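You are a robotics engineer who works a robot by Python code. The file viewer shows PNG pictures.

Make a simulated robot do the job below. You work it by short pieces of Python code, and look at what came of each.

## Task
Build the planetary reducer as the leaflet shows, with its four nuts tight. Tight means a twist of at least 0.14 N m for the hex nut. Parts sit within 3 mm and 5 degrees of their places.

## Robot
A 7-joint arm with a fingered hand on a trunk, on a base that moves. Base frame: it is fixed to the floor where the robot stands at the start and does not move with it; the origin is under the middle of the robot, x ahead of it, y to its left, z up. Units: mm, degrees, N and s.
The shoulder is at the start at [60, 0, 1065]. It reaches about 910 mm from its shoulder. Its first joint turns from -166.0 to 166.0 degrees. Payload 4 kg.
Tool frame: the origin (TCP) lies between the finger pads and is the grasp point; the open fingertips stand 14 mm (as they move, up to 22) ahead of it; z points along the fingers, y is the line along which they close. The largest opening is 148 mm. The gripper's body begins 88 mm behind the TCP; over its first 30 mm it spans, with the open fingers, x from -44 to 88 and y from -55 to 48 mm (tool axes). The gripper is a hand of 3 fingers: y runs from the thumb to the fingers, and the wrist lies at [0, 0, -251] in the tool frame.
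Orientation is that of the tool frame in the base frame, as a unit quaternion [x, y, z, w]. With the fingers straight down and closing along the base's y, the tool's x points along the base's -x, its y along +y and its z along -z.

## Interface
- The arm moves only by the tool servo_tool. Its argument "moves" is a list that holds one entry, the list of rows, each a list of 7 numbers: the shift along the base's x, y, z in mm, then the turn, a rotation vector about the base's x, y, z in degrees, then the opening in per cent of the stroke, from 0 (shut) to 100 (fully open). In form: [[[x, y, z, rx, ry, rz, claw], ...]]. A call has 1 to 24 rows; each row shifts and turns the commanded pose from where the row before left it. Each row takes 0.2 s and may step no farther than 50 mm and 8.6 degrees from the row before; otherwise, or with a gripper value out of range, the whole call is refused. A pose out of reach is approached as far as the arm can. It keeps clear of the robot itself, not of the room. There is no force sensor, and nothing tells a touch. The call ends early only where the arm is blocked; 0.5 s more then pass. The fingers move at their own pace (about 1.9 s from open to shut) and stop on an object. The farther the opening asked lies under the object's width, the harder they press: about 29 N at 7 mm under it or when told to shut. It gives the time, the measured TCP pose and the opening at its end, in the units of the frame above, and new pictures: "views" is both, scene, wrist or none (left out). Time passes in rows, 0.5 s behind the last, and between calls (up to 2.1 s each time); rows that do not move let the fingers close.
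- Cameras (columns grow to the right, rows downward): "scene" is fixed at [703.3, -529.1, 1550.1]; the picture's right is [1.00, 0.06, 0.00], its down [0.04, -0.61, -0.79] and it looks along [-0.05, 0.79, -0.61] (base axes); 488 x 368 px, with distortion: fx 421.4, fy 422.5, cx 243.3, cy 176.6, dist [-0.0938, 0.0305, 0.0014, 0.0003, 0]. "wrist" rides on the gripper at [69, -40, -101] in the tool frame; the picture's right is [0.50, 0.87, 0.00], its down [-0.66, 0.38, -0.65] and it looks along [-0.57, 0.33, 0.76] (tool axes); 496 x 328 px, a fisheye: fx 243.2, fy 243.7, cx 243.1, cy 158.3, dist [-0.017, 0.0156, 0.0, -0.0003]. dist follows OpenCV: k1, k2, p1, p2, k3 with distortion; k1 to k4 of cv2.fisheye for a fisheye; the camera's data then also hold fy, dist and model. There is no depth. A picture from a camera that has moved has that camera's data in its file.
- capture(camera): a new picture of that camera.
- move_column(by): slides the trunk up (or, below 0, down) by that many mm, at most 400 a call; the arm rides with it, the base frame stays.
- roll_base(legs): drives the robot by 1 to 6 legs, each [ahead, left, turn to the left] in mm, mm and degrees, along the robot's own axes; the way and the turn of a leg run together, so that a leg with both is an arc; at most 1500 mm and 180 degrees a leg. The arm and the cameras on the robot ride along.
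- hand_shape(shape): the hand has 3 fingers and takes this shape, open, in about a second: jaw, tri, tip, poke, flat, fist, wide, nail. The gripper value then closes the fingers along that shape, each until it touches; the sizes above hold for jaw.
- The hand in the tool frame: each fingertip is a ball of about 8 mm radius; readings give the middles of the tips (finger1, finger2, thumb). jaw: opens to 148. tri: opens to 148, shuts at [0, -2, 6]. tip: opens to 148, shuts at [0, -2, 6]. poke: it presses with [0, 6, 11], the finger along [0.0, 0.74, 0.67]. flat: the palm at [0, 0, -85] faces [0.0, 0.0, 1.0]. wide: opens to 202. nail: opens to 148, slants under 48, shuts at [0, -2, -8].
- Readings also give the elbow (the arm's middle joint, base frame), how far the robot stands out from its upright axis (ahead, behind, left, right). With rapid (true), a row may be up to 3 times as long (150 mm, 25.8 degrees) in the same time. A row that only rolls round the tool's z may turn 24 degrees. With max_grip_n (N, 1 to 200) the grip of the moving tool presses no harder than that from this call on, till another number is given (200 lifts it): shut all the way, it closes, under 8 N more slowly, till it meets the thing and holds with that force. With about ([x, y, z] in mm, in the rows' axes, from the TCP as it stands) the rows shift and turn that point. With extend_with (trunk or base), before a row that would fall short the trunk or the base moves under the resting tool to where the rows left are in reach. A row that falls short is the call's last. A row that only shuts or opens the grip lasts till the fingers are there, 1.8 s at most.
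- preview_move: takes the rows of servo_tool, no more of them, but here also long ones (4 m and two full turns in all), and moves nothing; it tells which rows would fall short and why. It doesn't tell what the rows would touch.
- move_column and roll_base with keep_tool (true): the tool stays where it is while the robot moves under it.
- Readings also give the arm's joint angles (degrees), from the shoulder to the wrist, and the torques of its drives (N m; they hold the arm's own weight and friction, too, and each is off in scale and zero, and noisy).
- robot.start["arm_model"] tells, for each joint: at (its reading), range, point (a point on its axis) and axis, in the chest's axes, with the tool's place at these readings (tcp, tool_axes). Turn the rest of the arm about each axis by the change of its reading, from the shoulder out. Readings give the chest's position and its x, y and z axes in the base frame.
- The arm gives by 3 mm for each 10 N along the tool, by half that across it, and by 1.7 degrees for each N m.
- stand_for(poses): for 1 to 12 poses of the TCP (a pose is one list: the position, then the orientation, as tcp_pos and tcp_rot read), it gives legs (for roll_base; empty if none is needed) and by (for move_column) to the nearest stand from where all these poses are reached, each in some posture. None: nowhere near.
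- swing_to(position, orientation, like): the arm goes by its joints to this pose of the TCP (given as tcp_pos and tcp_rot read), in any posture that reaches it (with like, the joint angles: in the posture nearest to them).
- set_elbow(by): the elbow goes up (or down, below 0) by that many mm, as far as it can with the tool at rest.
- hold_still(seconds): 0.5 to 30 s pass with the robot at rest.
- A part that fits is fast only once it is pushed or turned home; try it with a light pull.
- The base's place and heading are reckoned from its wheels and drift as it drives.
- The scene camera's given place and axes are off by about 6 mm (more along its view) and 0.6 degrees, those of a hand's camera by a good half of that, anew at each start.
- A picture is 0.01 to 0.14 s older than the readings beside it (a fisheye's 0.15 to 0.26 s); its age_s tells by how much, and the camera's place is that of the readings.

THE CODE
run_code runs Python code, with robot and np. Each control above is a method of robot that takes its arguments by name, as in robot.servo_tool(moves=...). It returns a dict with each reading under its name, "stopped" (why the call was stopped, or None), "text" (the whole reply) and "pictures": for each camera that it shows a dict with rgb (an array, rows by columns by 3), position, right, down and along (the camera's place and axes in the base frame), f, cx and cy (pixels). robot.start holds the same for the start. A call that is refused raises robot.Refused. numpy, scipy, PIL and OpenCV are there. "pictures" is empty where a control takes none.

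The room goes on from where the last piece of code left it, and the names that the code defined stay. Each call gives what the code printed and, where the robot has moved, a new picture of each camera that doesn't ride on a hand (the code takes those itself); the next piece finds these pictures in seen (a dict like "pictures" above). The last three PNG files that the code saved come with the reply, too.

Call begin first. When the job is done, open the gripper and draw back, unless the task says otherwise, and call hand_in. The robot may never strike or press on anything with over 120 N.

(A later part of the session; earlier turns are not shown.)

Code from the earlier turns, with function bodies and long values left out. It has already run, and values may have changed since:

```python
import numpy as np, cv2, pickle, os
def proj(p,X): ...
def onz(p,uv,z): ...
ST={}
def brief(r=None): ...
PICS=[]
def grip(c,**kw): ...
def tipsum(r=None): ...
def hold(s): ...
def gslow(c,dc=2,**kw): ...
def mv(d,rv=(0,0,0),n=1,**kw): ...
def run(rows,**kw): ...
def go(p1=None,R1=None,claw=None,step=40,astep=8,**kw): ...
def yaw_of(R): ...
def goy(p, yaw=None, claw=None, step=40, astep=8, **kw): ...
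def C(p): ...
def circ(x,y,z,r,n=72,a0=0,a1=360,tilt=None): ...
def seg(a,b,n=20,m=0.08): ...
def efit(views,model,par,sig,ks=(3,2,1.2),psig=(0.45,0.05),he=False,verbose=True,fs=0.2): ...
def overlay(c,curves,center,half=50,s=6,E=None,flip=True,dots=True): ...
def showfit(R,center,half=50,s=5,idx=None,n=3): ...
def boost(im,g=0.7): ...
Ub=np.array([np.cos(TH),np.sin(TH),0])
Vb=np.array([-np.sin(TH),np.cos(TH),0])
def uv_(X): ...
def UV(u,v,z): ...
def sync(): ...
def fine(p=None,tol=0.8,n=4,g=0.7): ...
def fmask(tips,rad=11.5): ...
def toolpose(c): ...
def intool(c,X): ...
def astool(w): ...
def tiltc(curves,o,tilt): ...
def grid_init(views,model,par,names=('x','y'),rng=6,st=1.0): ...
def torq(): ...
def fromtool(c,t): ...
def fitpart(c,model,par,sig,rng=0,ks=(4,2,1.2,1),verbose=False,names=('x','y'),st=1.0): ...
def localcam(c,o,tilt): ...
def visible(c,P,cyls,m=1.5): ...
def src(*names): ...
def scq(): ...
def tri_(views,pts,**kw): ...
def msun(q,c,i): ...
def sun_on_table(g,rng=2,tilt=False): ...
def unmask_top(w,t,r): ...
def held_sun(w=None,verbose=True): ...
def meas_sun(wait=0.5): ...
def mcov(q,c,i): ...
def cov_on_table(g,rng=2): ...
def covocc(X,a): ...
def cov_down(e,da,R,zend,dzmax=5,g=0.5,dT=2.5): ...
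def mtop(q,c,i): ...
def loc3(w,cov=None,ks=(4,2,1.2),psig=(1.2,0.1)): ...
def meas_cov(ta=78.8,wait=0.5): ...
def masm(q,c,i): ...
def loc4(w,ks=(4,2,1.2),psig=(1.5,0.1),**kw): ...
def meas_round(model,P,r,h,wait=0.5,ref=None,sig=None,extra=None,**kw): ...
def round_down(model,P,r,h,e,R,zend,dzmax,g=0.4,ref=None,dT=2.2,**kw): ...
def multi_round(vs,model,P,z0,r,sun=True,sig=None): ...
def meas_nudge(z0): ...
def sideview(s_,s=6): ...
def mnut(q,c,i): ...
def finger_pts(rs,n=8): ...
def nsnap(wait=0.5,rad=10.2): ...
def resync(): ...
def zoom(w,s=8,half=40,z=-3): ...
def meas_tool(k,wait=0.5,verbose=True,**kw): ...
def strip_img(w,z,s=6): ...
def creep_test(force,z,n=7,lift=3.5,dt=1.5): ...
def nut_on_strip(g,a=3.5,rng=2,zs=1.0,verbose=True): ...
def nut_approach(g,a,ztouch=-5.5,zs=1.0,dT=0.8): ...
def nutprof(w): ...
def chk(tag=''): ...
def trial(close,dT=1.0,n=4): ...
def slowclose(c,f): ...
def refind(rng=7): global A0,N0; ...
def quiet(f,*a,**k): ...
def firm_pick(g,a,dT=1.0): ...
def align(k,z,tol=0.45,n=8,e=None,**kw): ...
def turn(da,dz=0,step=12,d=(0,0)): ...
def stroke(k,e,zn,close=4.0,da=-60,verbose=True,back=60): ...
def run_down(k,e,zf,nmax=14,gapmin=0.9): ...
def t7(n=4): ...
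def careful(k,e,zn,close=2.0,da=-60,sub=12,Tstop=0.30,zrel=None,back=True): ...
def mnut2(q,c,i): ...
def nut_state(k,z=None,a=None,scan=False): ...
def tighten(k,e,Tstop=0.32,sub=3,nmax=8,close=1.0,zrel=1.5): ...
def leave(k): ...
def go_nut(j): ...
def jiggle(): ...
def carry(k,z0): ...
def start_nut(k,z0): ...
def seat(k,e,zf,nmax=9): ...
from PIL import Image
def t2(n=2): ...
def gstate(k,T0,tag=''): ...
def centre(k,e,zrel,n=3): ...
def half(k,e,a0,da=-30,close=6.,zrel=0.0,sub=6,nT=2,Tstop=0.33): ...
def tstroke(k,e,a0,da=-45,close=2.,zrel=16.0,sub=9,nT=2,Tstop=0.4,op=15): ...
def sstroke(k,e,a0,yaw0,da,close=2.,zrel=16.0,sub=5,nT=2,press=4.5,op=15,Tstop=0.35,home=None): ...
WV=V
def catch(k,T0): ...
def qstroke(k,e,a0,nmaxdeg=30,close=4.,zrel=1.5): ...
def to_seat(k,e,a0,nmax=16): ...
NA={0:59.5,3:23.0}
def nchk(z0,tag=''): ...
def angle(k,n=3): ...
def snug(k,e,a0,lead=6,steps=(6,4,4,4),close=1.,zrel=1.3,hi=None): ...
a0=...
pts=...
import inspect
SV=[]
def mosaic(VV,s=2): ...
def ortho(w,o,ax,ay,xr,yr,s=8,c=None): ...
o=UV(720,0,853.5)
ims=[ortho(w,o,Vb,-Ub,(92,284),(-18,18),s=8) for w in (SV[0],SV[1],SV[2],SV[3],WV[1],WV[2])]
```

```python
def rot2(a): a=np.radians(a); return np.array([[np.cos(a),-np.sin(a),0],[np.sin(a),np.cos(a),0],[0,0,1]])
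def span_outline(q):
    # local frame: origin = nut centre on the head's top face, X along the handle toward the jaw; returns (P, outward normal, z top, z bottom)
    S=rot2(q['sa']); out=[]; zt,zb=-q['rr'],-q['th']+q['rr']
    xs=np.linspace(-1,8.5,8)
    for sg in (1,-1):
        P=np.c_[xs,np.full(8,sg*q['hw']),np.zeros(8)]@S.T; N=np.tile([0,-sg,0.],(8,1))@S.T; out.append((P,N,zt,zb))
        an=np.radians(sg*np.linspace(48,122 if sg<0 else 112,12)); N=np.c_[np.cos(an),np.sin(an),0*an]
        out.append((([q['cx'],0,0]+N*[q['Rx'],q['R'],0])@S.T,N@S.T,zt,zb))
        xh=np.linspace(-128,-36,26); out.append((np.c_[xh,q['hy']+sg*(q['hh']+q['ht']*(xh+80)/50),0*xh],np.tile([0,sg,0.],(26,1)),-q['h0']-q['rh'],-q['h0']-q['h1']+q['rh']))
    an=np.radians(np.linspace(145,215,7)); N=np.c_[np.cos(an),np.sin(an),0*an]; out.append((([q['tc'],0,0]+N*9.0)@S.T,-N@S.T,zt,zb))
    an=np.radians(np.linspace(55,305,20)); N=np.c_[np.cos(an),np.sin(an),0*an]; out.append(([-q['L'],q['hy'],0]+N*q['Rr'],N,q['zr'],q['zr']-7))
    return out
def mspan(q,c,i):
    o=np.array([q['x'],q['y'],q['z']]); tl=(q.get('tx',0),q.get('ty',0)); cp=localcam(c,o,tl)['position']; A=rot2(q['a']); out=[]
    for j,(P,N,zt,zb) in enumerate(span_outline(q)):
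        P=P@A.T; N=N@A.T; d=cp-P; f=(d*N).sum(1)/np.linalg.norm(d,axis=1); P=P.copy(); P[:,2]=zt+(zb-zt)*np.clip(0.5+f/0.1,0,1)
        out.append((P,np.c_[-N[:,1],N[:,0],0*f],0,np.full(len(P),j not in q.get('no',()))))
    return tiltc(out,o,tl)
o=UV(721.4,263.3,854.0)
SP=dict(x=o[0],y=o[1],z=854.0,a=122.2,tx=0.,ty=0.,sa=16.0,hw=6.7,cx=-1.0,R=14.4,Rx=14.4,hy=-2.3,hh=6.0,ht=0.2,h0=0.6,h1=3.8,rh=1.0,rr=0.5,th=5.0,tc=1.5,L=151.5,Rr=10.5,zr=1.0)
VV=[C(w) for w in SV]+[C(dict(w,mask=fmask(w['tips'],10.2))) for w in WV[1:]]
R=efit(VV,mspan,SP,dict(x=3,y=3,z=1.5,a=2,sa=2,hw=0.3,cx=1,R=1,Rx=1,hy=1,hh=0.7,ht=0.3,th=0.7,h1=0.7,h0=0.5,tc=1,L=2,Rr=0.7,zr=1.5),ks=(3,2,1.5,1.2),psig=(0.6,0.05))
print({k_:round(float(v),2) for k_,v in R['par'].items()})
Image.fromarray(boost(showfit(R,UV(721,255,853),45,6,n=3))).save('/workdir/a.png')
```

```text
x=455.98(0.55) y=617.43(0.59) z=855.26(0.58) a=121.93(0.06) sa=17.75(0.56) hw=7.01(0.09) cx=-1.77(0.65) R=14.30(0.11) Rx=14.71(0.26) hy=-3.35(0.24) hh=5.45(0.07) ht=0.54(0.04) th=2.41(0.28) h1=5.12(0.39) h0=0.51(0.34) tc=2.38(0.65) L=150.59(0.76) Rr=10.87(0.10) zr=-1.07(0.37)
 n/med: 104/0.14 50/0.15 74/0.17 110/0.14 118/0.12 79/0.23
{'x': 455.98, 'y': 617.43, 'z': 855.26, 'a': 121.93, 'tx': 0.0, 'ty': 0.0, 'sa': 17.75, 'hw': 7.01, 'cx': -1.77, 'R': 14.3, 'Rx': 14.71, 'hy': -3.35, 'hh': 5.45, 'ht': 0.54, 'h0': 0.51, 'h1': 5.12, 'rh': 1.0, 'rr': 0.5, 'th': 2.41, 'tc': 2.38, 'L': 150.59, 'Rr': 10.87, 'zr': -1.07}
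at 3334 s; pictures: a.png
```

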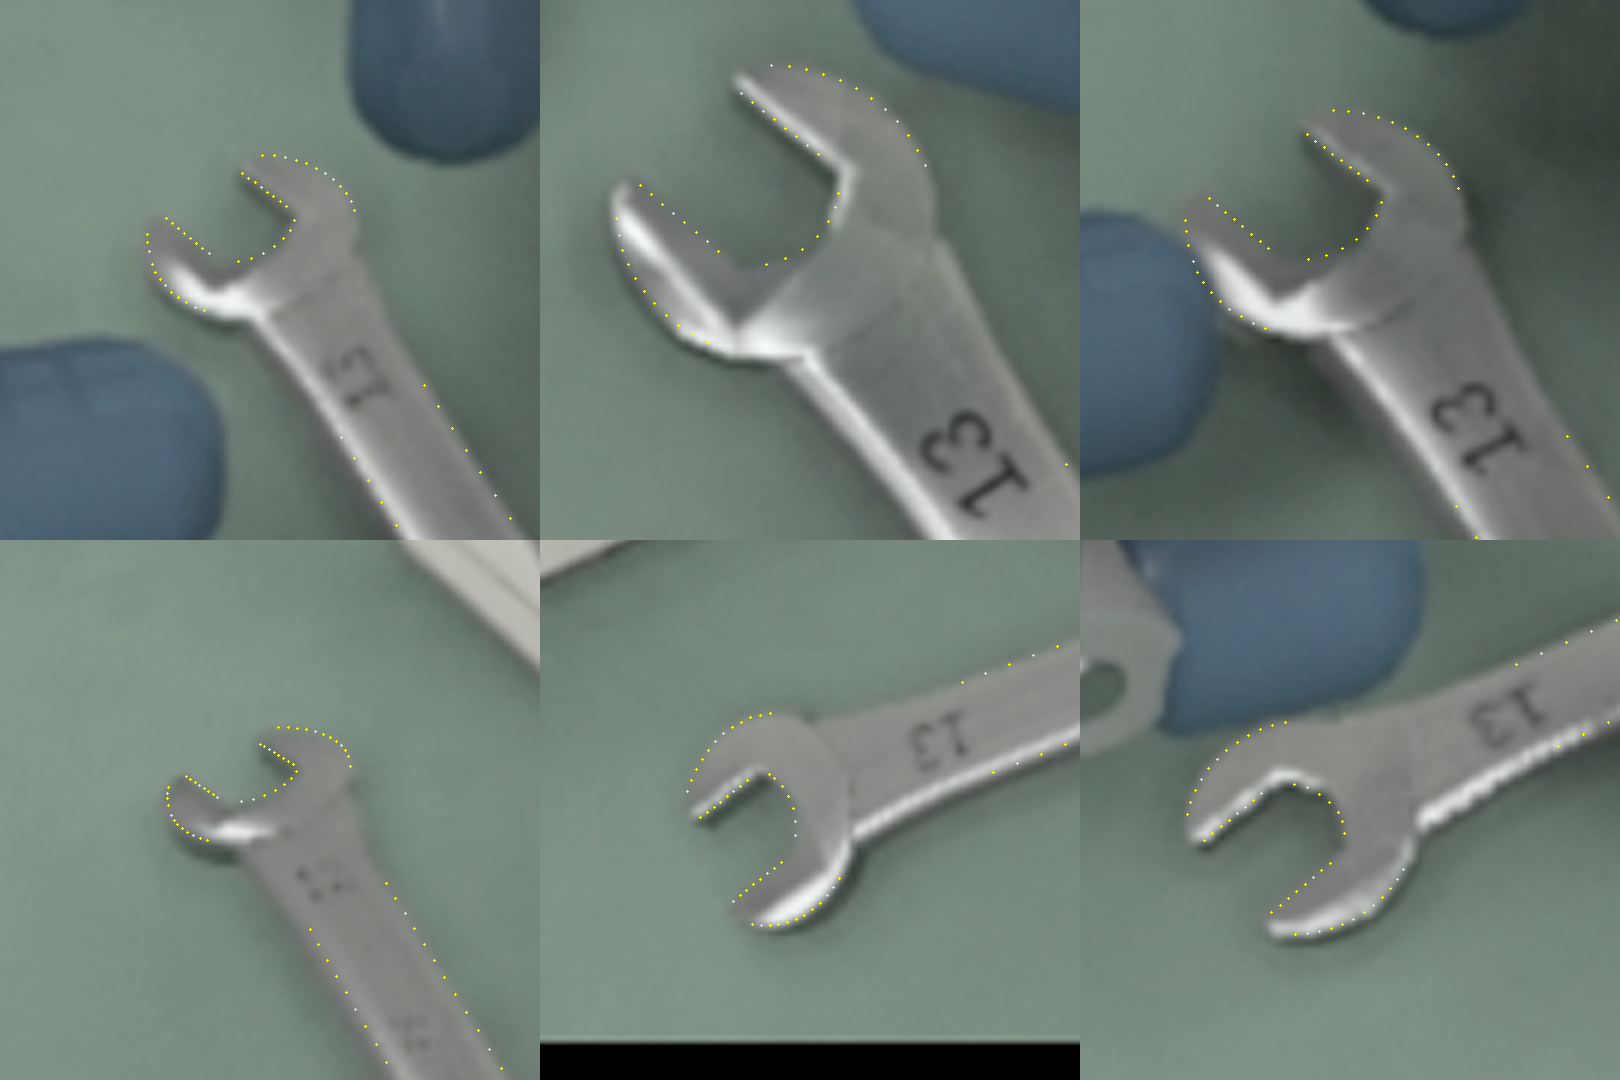

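```python
SP=dict(R['par']); SP0=dict(SP)     # SP0: where it lay
def sp_pt(q,P): 
    P=np.array(P,float)@rot2(q['a']).T
    return tiltc([(P[None],np.array([[1.,0,0]]),0,None)],np.array([q['x'],q['y'],q['z']]),(q.get('tx',0),q.get('ty',0)))[0][0][0]
def sp_bench(q=None,wait=0.5):
    w=nsnap(wait,11); R=fitpart(w,mspan,q or SP0,dict(x=3,y=3,z=0.7,a=1.5),ks=(3,2,1.2)); q=R['par']
    G=sp_pt(q,[-72,q['hy']-3.9,-6.0]); R['g']=intool(C(w),G); ST['w']=w
    print('  grip pt in tool',R['g'],'a-yaw %.1f'%(q['a']-yaw_of(ST['R'])),R['q'],'T2 %.1f'%torq()[1],'lag',ST['p']-ST['cp'])
    return R
G=sp_pt(SP0,[-72,SP0['hy']-3.9,-6.0]); print(G,uv_(G))
goy(G+[0,0,30],SP0['a']-60,claw=23,step=12); R=sp_bench()
mv(ST['cR'].apply(R['g']-[0,0,12]),n=3); R=sp_bench()
for i in range(3):
    if np.hypot(*R['g'][:2])<0.8: break
    mv(ST['cR'].apply((R['g']-[0,0,8])*[0.6,0.6,0.5])); R=sp_bench()
T0=t2(2)
for i in range(12):
    d=ST['cR'].apply(R['g']*[0.4,0.4,0]); d[2]=-2.0 if R['g'][2]>5 else -0.9; mv(d); R=sp_bench()
    if torq()[1]-T0>1.3 or R['g'][2]<-3: break
print(tipsum(),'dT %.1f'%(torq()[1]-T0),ST['p'])
Image.fromarray(mosaic([ST['w']],3)[:,:1488]).save('/workdir/a.png')
```

```text
[500.22 560.16 849.26] [726. 191.]
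  grip pt in tool [ 2.17  0.08 29.41] a-yaw 59.9 (94, 0.2) T2 -17.6 lag [ 1.38  3.44 -1.56]
  grip pt in tool [-0.19  1.46 10.88] a-yaw 60.0 (100, 0.23) T2 -18.2 lag [ 2.57  0.82 -1.55]
  grip pt in tool [-0.62  0.57  9.6 ] a-yaw 60.2 (99, 0.21) T2 -17.8 lag [ 2.59  1.31 -2.11]
  grip pt in tool [-0.13 -1.    9.33] a-yaw 60.1 (100, 0.24) T2 -17.9 lag [-0.48  2.32 -0.8 ]
  grip pt in tool [ 0.05 -0.61  8.4 ] a-yaw 60.1 (100, 0.24) T2 -17.8 lag [ 1.55  2.64 -0.64]
  grip pt in tool [ 0.32 -0.03  6.17] a-yaw 60.1 (101, 0.28) T2 -17.9 lag [ 1.55  2.77 -2.04]
  grip pt in tool [-0.17  0.34  4.51] a-yaw 60.2 (104, 0.23) T2 -18.0 lag [ 2.5   0.99 -1.84]
  grip pt in tool [0.11 0.11 3.16] a-yaw 60.1 (105, 0.25) T2 -18.1 lag [ 2.39  2.06 -0.84]
  grip pt in tool [0.09 0.11 3.17] a-yaw 60.1 (103, 0.27) T2 -17.9 lag [ 2.34  2.08 -0.04]
  grip pt in tool [ 0.28 -0.06  1.88] a-yaw 60.2 (104, 0.29) T2 -18.0 lag [ 1.    0.79 -0.54]
  grip pt in tool [ 0.31 -0.08  1.9 ] a-yaw 60.2 (103, 0.3) T2 -18.0 lag [1.03 0.9  0.36]
  grip pt in tool [-0.26  0.23  0.89] a-yaw 60.2 (106, 0.27) T2 -17.3 lag [ 1.46  1.33 -0.34]
  grip pt in tool [ 0.02 -0.15  0.56] a-yaw 60.1 (106, 0.31) T2 -16.2 lag [1.4  1.59 0.06]
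w 34.6 r [25.6 25.4 25. ] z [-8.6 -8.3 -8.1] dT 1.6 [500.1 560.4 849.6]
at 3348 s; pictures: scene, a.png
```

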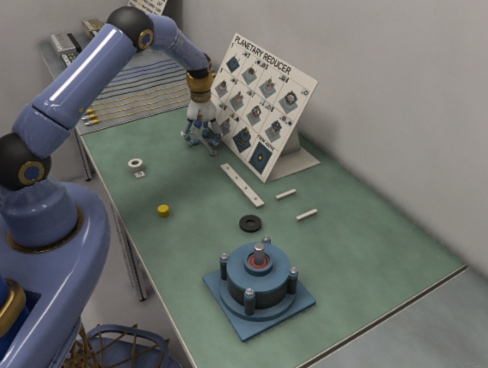

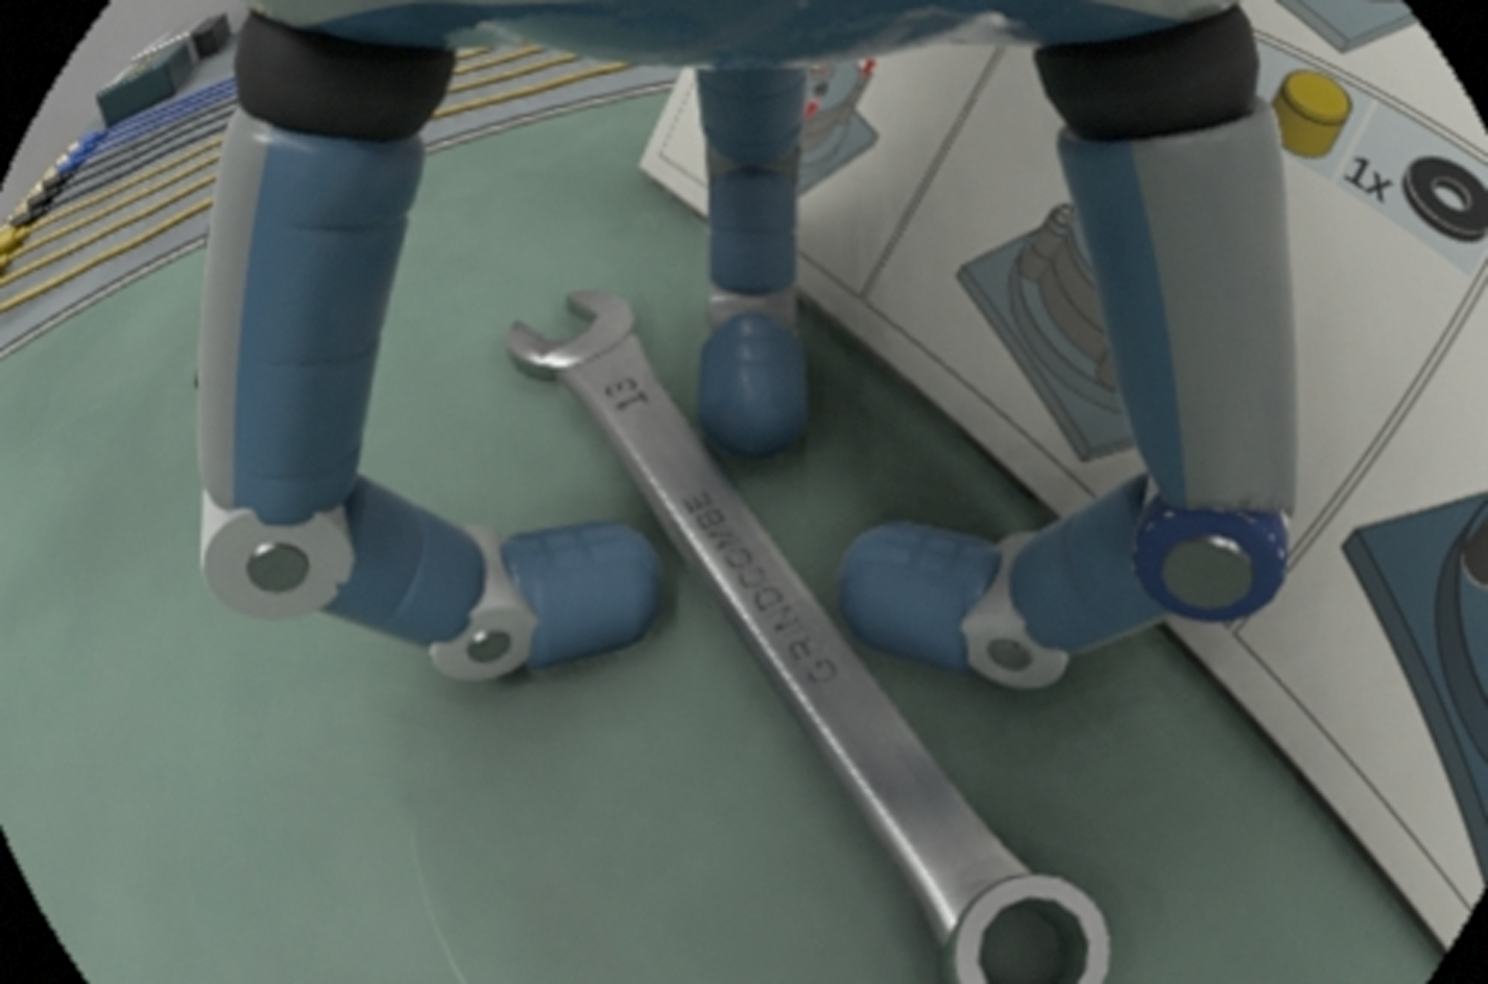

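```python
ims=[]
def crop(w,s=3): return boost(cv2.resize(np.ascontiguousarray(w['rgb'][::-1,::-1][70:328,150:390]),None,fx=s*0.66,fy=s*0.66,interpolation=cv2.INTER_CUBIC),0.8)
for c_ in (17,13,9,5):
    gslow(c_,1.0 if c_>14 else 0.6,max_grip_n=200); R=sp_bench(); print(c_,tipsum(),'dT %.1f'%(torq()[1]-T0)); ims.append(crop(ST['w']))
Image.fromarray(np.hstack(ims)).save('/workdir/a.png')
```

```text
grip pt in tool [-0.06 -0.66  0.58] a-yaw 60.3 (93, 0.28) T2 -16.0 lag [ 2.1   1.69 -0.04]
17 w 25.2 r [20.8 21.5 19.9] z [-8.  -8.1 -7.3] dT 1.8
  grip pt in tool [-0.25 -0.52  0.44] a-yaw 60.2 (90, 0.24) T2 -15.9 lag [ 2.    1.49 -0.14]
13 w 19.4 r [17.5 18.6 18.5] z [-8.3 -8.1 -8.2] dT 2.0
  grip pt in tool [-0.28 -0.23 -0.04] a-yaw 60.4 (87, 0.26) T2 -16.6 lag [ 1.2   1.79 -0.04]
9 w 18.0 r [17.2 14.4 15.6] z [-9.1 -9.4 -8.2] dT 1.3
  grip pt in tool [-0.08 -0.36 -0.12] a-yaw 60.3 (84, 0.25) T2 -16.4 lag [ 1.2   1.79 -0.04]
5 w 18.0 r [17.2 14.4 15.6] z [-9.1 -9.4 -8.2] dT 1.4
at 3357 s; pictures: scene, a.png
```

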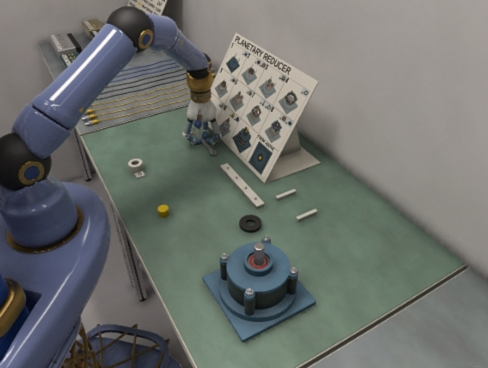

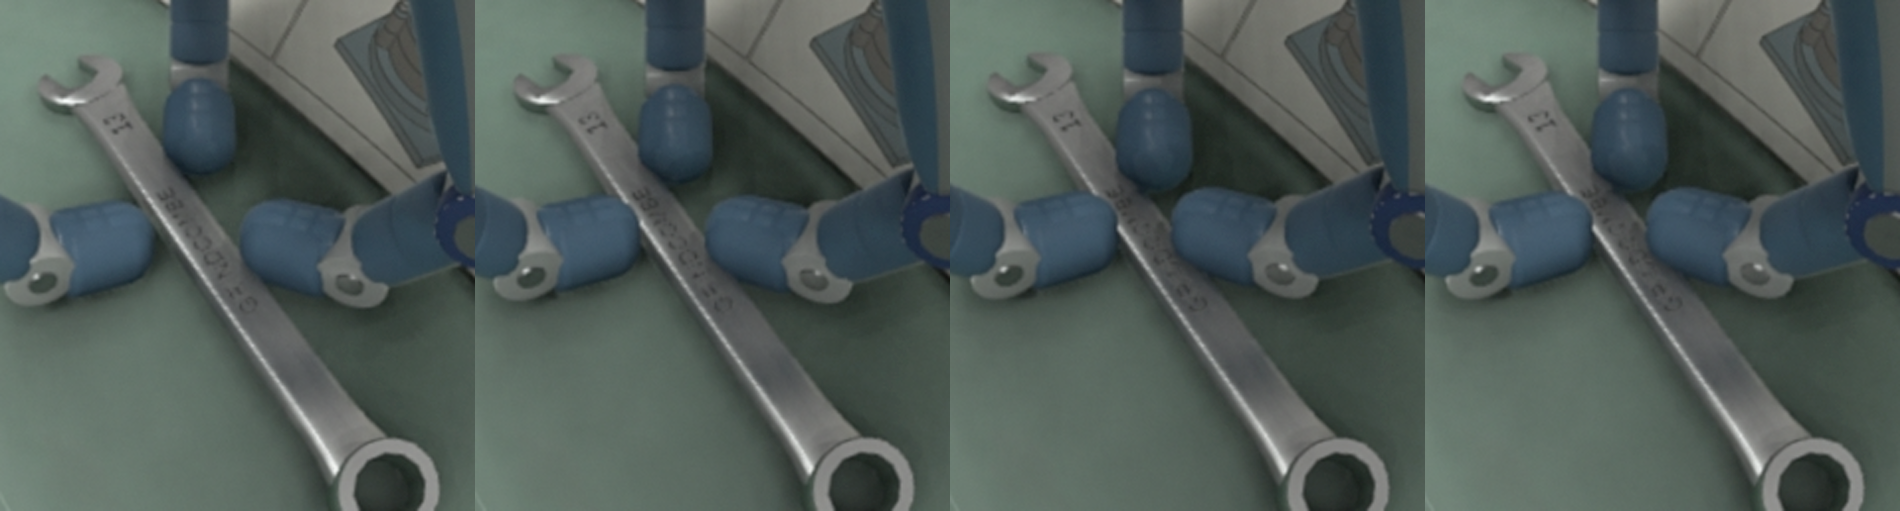

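```python
from scipy.spatial.transform import Rotation as Rot
print(tiltc([(np.array([[0,0,100.]]),np.array([[1.,0,0]]),0,None)],np.zeros(3),(5,2))[0][0])
def q2pose(q):
    o=np.array([q['x'],q['y'],q['z']]); M=np.array([sp_pt(q,e_)-o for e_ in np.eye(3)]).T; return o,M
def pose2q(o,M,q0):
    z=M[:,2]; ang=np.degrees(np.arccos(np.clip(z[2],-1,1))); d=z[:2]/max(1e-9,np.hypot(*z[:2]))*ang
    x=Rot.from_rotvec(np.radians([-d[1],d[0],0])).inv().apply(M[:,0])
    return dict(q0,x=o[0],y=o[1],z=o[2],tx=d[0],ty=d[1],a=np.degrees(np.arctan2(x[1],x[0])))
SH_={}
def sp_set(c,q):
    p,Rr=toolpose(c); o,M=q2pose(q); SH_['t']=Rr.inv().apply(o-p); SH_['M']=Rr.inv().as_matrix()@M
def sp_guess(c):
    p,Rr=toolpose(c); return pose2q(p+Rr.apply(SH_['t']),Rr.as_matrix()@SH_['M'],SP0)
def sp_txt():
    M=SH_['M']; g=SH_['t']+M@[-72,SP0['hy']-3.9,-6.0]
    return 'jaw %s grip %s az %.1f pitch(up+) %.1f roll %.1f'%(np.round(SH_['t'],1),np.round(g,1),np.degrees(np.arctan2(M[1,0],M[0,0])),-np.degrees(np.arcsin(M[2,0])),-np.degrees(np.arcsin(M[2,1])))
def sp_held(c=None,wait=0.5,sig=None,ks=(3,2,1.2),verbose=True,no=()):
    if c is None: w=nsnap(wait,10.5); ST['w']=w; c=C(w)
    R=efit([c],mspan,dict(sp_guess(c),no=no),sig or dict(x=1.5,y=1.5,z=1.5,a=1.5,tx=2,ty=2),psig=None,ks=ks,verbose=False)
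    R['q']=(len(R['res'][0]),round(float(np.median(abs(R['res'][0]))),2)); sp_set(c,R['par']); ST['lastR']=R
    if verbose: print('  t%.0f'%ST['r']['clock'],sp_txt(),R['q'],tipsum())
    return R
q=R['par']; q2=pose2q(*q2pose(dict(q,tx=3,ty=-2)),SP0); print([round(q2[n],2) for n in ('tx','ty','a')],q['a'])
sp_set(C(ST['w']),q); print(sp_txt()); R=sp_held()
mv([0,0,7],n=4); R=sp_held(); hold(2); R=sp_held()
Image.fromarray(np.hstack([crop(ST['w'],5),boost(showfit(R,sp_pt(R['par'],[-60,0,0]),140,3,n=1))[:840,:840].repeat(1,0)[:840].copy() if False else crop(ST['w'],5)])).save('/workdir/a.png')
```

```text
[[ 3.49 -8.71 99.56]]
[np.float64(-2.0), np.float64(-3.0), np.float64(122.13)] 122.1328212590082
jaw [-29.5  65.7  -6.5] grip [-0.1 -0.4 -0.1] az 119.7 pitch(up+) 0.3 roll 0.1
  t3358 jaw [-28.9  65.2  -7.1] grip [-0.1 -1.   0.7] az 119.2 pitch(up+) 1.4 roll 0.5 (86, 0.15) w 18.0 r [17.2 14.4 15.6] z [-9.1 -9.4 -8.2]
  t3359 jaw [-28.6  64.2  -7.1] grip [-0.4 -2.   2.9] az 119.1 pitch(up+) 3.4 roll -2.4 (84, 0.29) w 17.5 r [15.9 14.4 15. ] z [-8.5 -9.4 -8.1]
  t3362 jaw [-27.3  63.2  -8.4] grip [ 1.3 -3.4 -4. ] az 119.3 pitch(up+) -0.8 roll -4.7 (59, 0.26) w 17.5 r [15.9 14.4 15. ] z [-8.5 -9.4 -8.1]
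at 3362 s; pictures: scene, a.png
```

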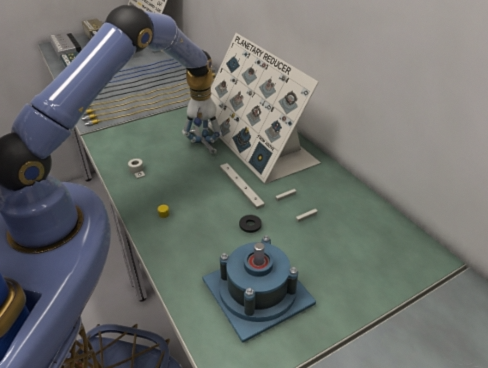

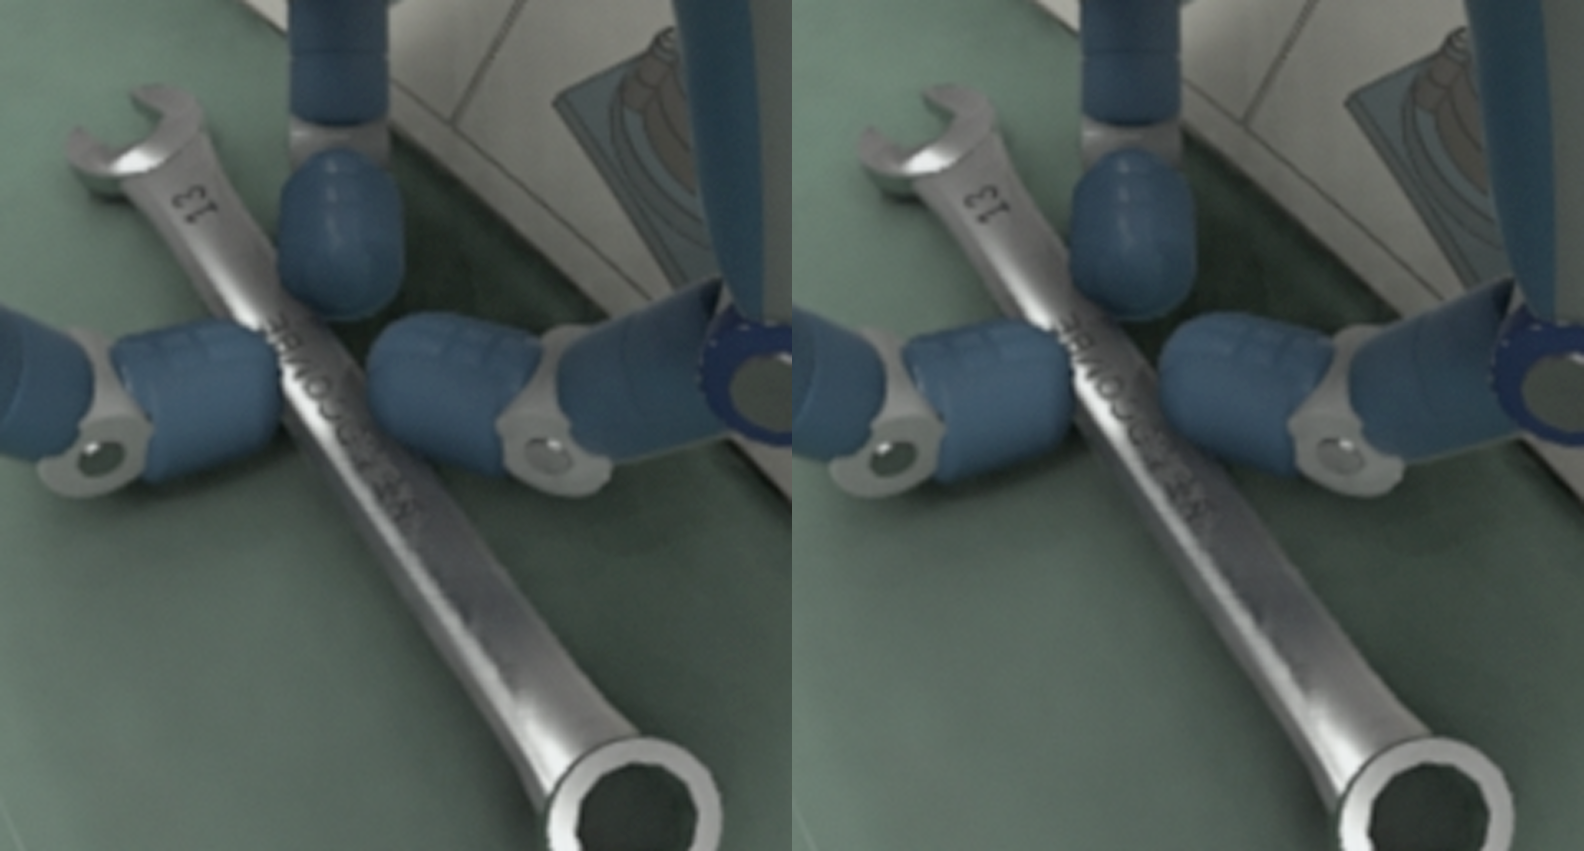

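```python
def pose2q(o,M,q0):
    z=M[:,2]; ang=np.degrees(np.arccos(np.clip(z[2],-1,1))); d=z[:2]/max(1e-9,np.hypot(*z[:2]))*ang
    x=Rot.from_rotvec(np.radians([-d[1],d[0],0])).inv().apply(M[:,0])
    return dict(q0,x=o[0],y=o[1],z=o[2],tx=-d[1],ty=d[0],a=np.degrees(np.arctan2(x[1],x[0])))
q2=pose2q(*q2pose(dict(q,tx=3,ty=-2)),SP0); print([round(q2[n],2) for n in ('tx','ty','a')],q['a'])
wb=[p for p in PICS if 'tcp' in p and p['tcp'][2]<851][-2]
sp_set(C(wb),q); HOLD0=dict(SH_); print(sp_txt())
for i in range(3): R=sp_held(sig=dict(x=2,y=2,z=2,a=2,tx=6,ty=6))
print(ST['p'])
Image.fromarray(np.hstack([boost(showfit(R,sp_pt(R['par'],[-15,0,0]),50,8,n=1)),boost(showfit(R,sp_pt(R['par'],[-130,0,0]),50,8,n=1))])).save('/workdir/a.png')
Image.fromarray(np.hstack([crop(wb,5),crop(ST['w'],5)])).save('/workdir/b.png')
```

```text
[np.float64(3.0), np.float64(-2.0), np.float64(122.13)] 122.1328212590082
jaw [-29.5  65.7  -6.5] grip [-0.1 -0.4 -0.1] az 119.7 pitch(up+) 0.3 roll 0.1
  t3362 jaw [-28.4  64.2  -7.1] grip [-0.5 -2.1  3. ] az 118.9 pitch(up+) 3.7 roll -4.9 (84, 0.27) w 17.5 r [15.9 14.4 15. ] z [-8.5 -9.4 -8.1]
  t3363 jaw [-28.5  64.2  -6.9] grip [-0.6 -2.1  3. ] az 119.0 pitch(up+) 3.6 roll -4.6 (86, 0.26) w 17.5 r [15.9 14.4 15. ] z [-8.5 -9.4 -8.1]
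  t3363 jaw [-28.4  64.2  -7.1] grip [-0.5 -2.1  3. ] az 118.9 pitch(up+) 3.7 roll -3.6 (85, 0.28) w 17.5 r [15.9 14.4 15. ] z [-8.5 -9.4 -8.1]
[499.8 561.3 855.8]
at 3363 s; pictures: scene, a.png, b.png
```

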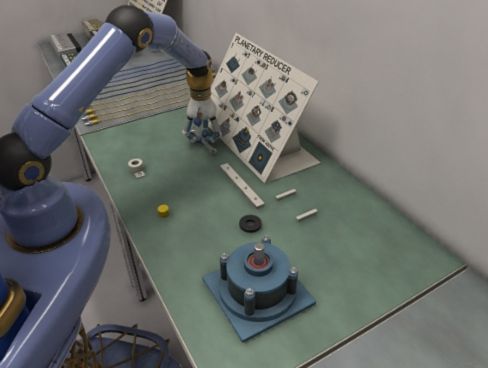

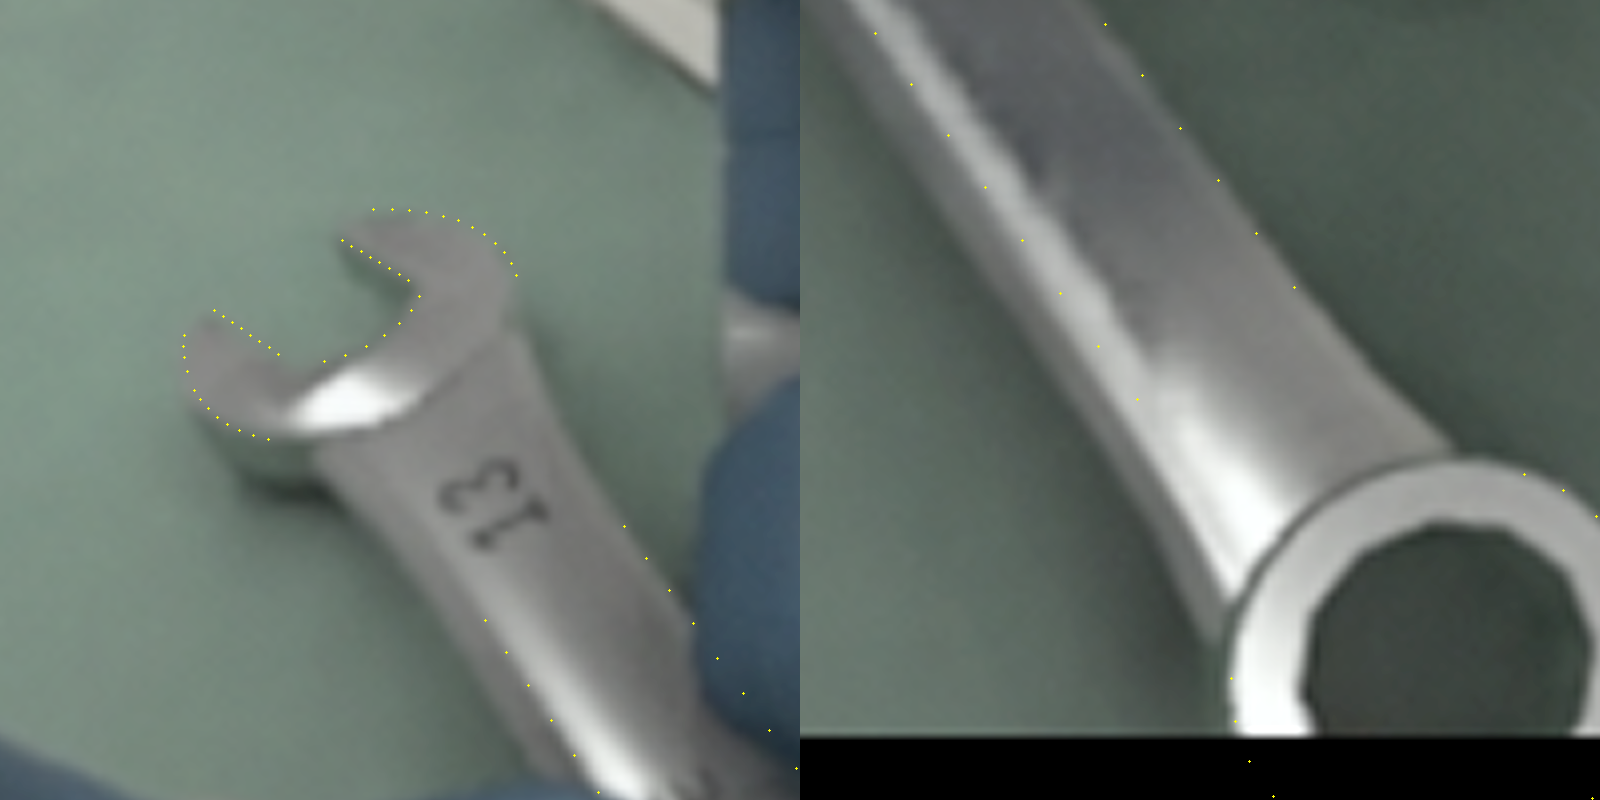

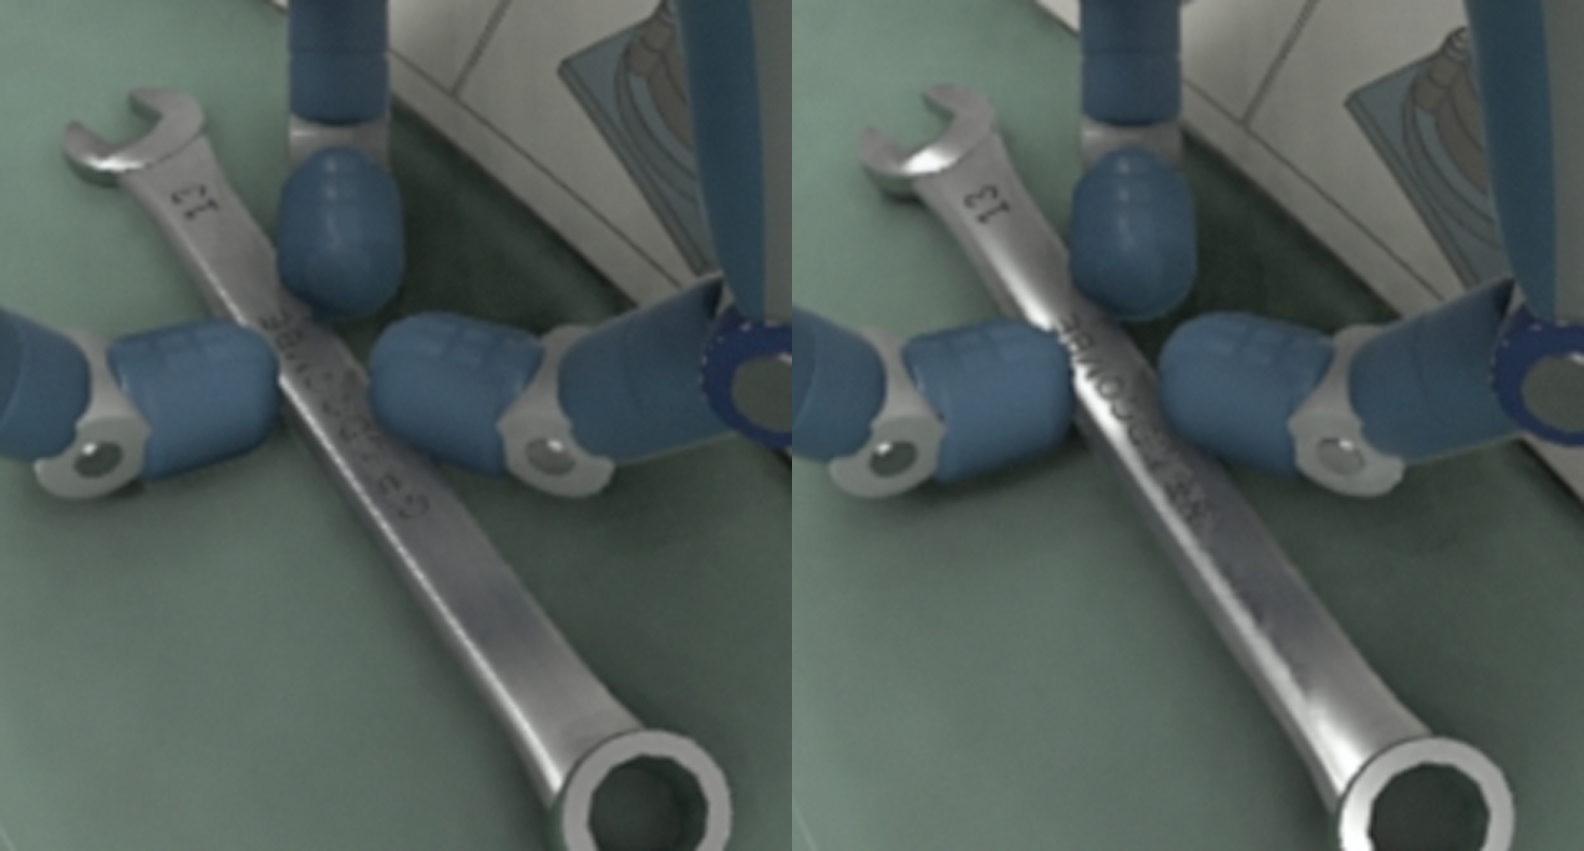

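```python
def span_outline(q):
    S=rot2(q['sa']); out=[]; zt=-0.3
    xs=np.linspace(-1,8.5,10)
    for sg in (1,-1):
        P=np.c_[xs,np.full(10,sg*q['hw']),np.zeros(10)]@S.T; N=np.tile([0,-sg,0.],(10,1))@S.T; out.append((P,N,zt,zt))
        an=np.radians(sg*np.linspace(42,122 if sg<0 else 112,16)); N=np.c_[np.cos(an),np.sin(an),0*an]
        out.append((([q['cx'],0,0]+N*[q['Rx'],q['R'],0])@S.T,N@S.T,zt,zt))
    an=np.radians(np.linspace(145,215,9)); N=np.c_[np.cos(an),np.sin(an),0*an]; out.append((([q['tc'],0,0]+N*9.0)@S.T,-N@S.T,zt,zt))
    an=np.radians(np.arange(0,360,15)); N=np.c_[np.cos(an),np.sin(an),0*an]
    out.append(([-q['L'],q['hy'],0]+N*q['Rr'],N,q['zr'],q['zr'])); out.append(([-q['L'],q['hy'],0]+N*q['Ri'],-N,q['zr'],q['zr']))
    xh=np.linspace(-128,-36,20); out.append((np.c_[xh,q['hy']-(q['hh']+q['ht']*(xh+80)/50),0*xh],np.tile([0,-1,0.],(20,1)),-q['h0']-1,-q['h0']-1))
    return out
wb2=[p for p in PICS if 'tcp' in p and p['tcp'][2]<851][-7]
VV=[C(w) for w in SV]+[C(dict(w,mask=fmask(w['tips'],10.2))) for w in WV]+[C(wb2)]
SPn=dict(SP0,z=854.5,zr=1.0,Ri=7.3,Rr=10.2,hw=6.9,sa=16,L=151.5,hy=-2.8,hh=5.8)
R=efit(VV,mspan,SPn,dict(x=3,y=3,z=1.5,a=2,sa=2,hw=0.3,cx=1,R=1,Rx=1,hy=1,hh=0.7,ht=0.3,h0=0.5,tc=1,L=2,Rr=0.7,Ri=0.5,zr=1.5),ks=(3,2,1.5,1.2),psig=(0.6,0.05))
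SPn=dict(R['par'])
Image.fromarray(boost(showfit(R,UV(721,258,853),35,6,n=4))).save('/workdir/a.png')
Image.fromarray(boost(showfit(R,UV(721,112,853),35,6,n=4))).save('/workdir/b.png')
```

```text
x=455.74(0.54) y=617.29(0.55) z=854.64(0.48) a=121.87(0.24) sa=17.68(0.47) hw=6.60(0.04) cx=-1.91(0.65) R=14.66(0.06) Rx=14.68(0.19) hy=-2.75(0.62) hh=6.45(0.31) ht=0.41(0.21) h0=-0.03(0.35) tc=2.34(0.65) L=150.81(0.72) Rr=10.28(0.06) Ri=7.20(0.04) zr=2.93(0.35)
 n/med: 104/0.13 61/0.19 61/0.19 122/0.15 124/0.11 129/0.13 96/0.12 110/0.17
at 3363 s; pictures: a.png, b.png
```

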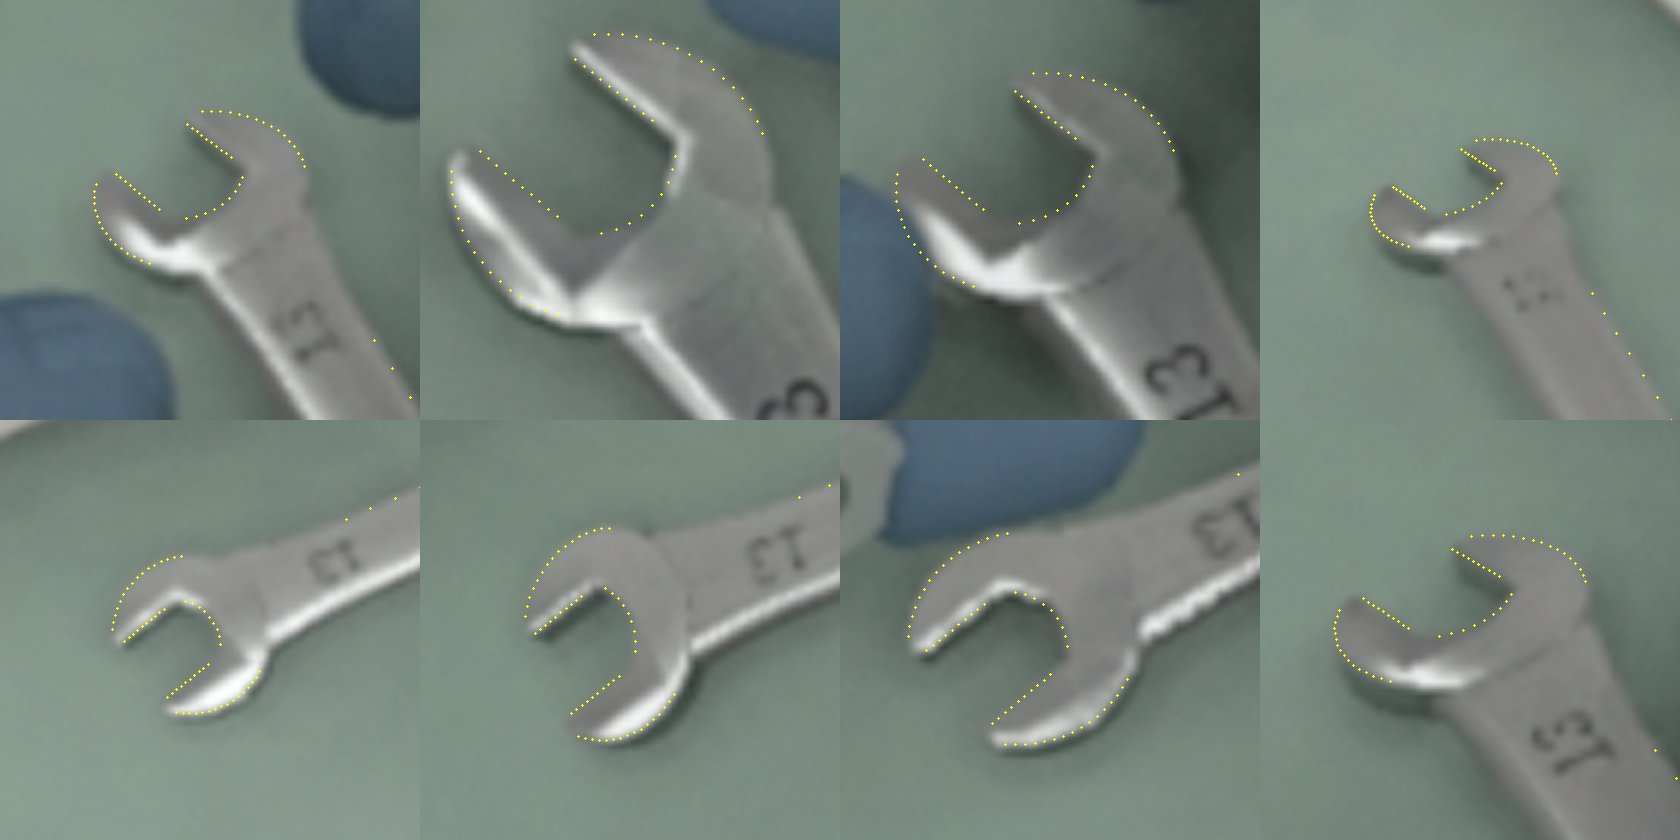

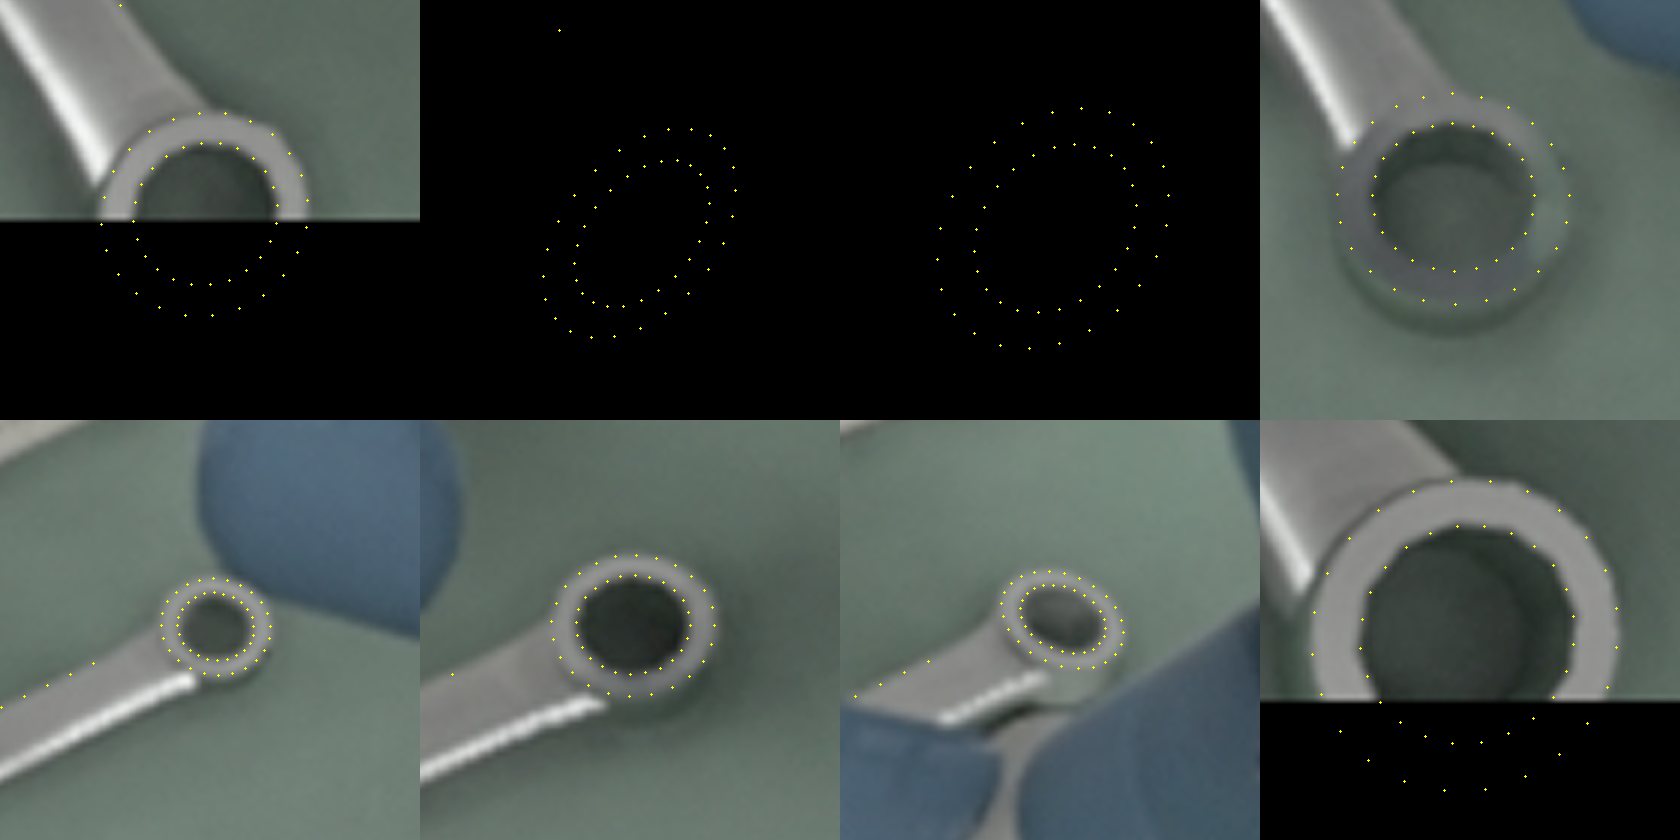

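```python
SP0=dict(SPn)
sp_set(R['cams'][-1],SP0); HOLD0=dict(SH_); print(sp_txt())
big=dict(x=2,y=2,z=2,a=2,tx=8,ty=8)
for i in range(3): R=sp_held(sig=big,ks=(5,3,2,1.2))
mv([0,0,6],n=3); R=sp_held(sig=big); hold(3); R=sp_held(sig=big); hold(3); R=sp_held(sig=big)
Image.fromarray(np.hstack([boost(showfit(R,sp_pt(R['par'],[-15,0,0]),50,8,n=1)),boost(showfit(R,sp_pt(R['par'],[-135,0,0]),50,8,n=1))])).save('/workdir/a.png')
Image.fromarray(np.hstack([crop(wb,5),crop(ST['w'],5)])).save('/workdir/b.png')
```

```text
jaw [-29.7  66.8  -4.9] grip [0.4 1.1 1.5] az 119.9 pitch(up+) 0.3 roll 0.1
  t3364 jaw [-29.7  66.1  -5.1] grip [0.1 0.2 1.2] az 120.1 pitch(up+) 0.9 roll -7.3 (95, 0.2) w 17.5 r [15.9 14.4 15. ] z [-8.5 -9.4 -8.1]
  t3364 jaw [-29.6  66.1  -5.1] grip [0.1 0.2 1.1] az 120.1 pitch(up+) 0.9 roll -7.2 (97, 0.21) w 17.5 r [15.9 14.4 15. ] z [-8.5 -9.4 -8.1]
  t3365 jaw [-29.6  66.1  -5.2] grip [0.1 0.2 1.1] az 120.1 pitch(up+) 0.9 roll -7.2 (96, 0.19) w 17.5 r [15.9 14.4 15. ] z [-8.5 -9.4 -8.1]
  t3366 jaw [-29.7  66.1  -5.2] grip [0.1 0.2 1.1] az 120.1 pitch(up+) 1.0 roll -7.2 (99, 0.21) w 17.5 r [15.9 14.4 15. ] z [-8.5 -9.4 -8.1]
  t3370 jaw [-29.6  66.1  -5.2] grip [0.1 0.2 1.1] az 120.1 pitch(up+) 1.0 roll -7.5 (97, 0.18) w 17.5 r [15.9 14.4 15. ] z [-8.5 -9.4 -8.1]
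  t3373 jaw [-29.6  66.1  -5.2] grip [0.1 0.2 1.1] az 120.1 pitch(up+) 1.0 roll -7.4 (98, 0.2) w 17.5 r [15.9 14.4 15. ] z [-8.5 -9.4 -8.1]
at 3373 s; pictures: scene, a.png, b.png
```

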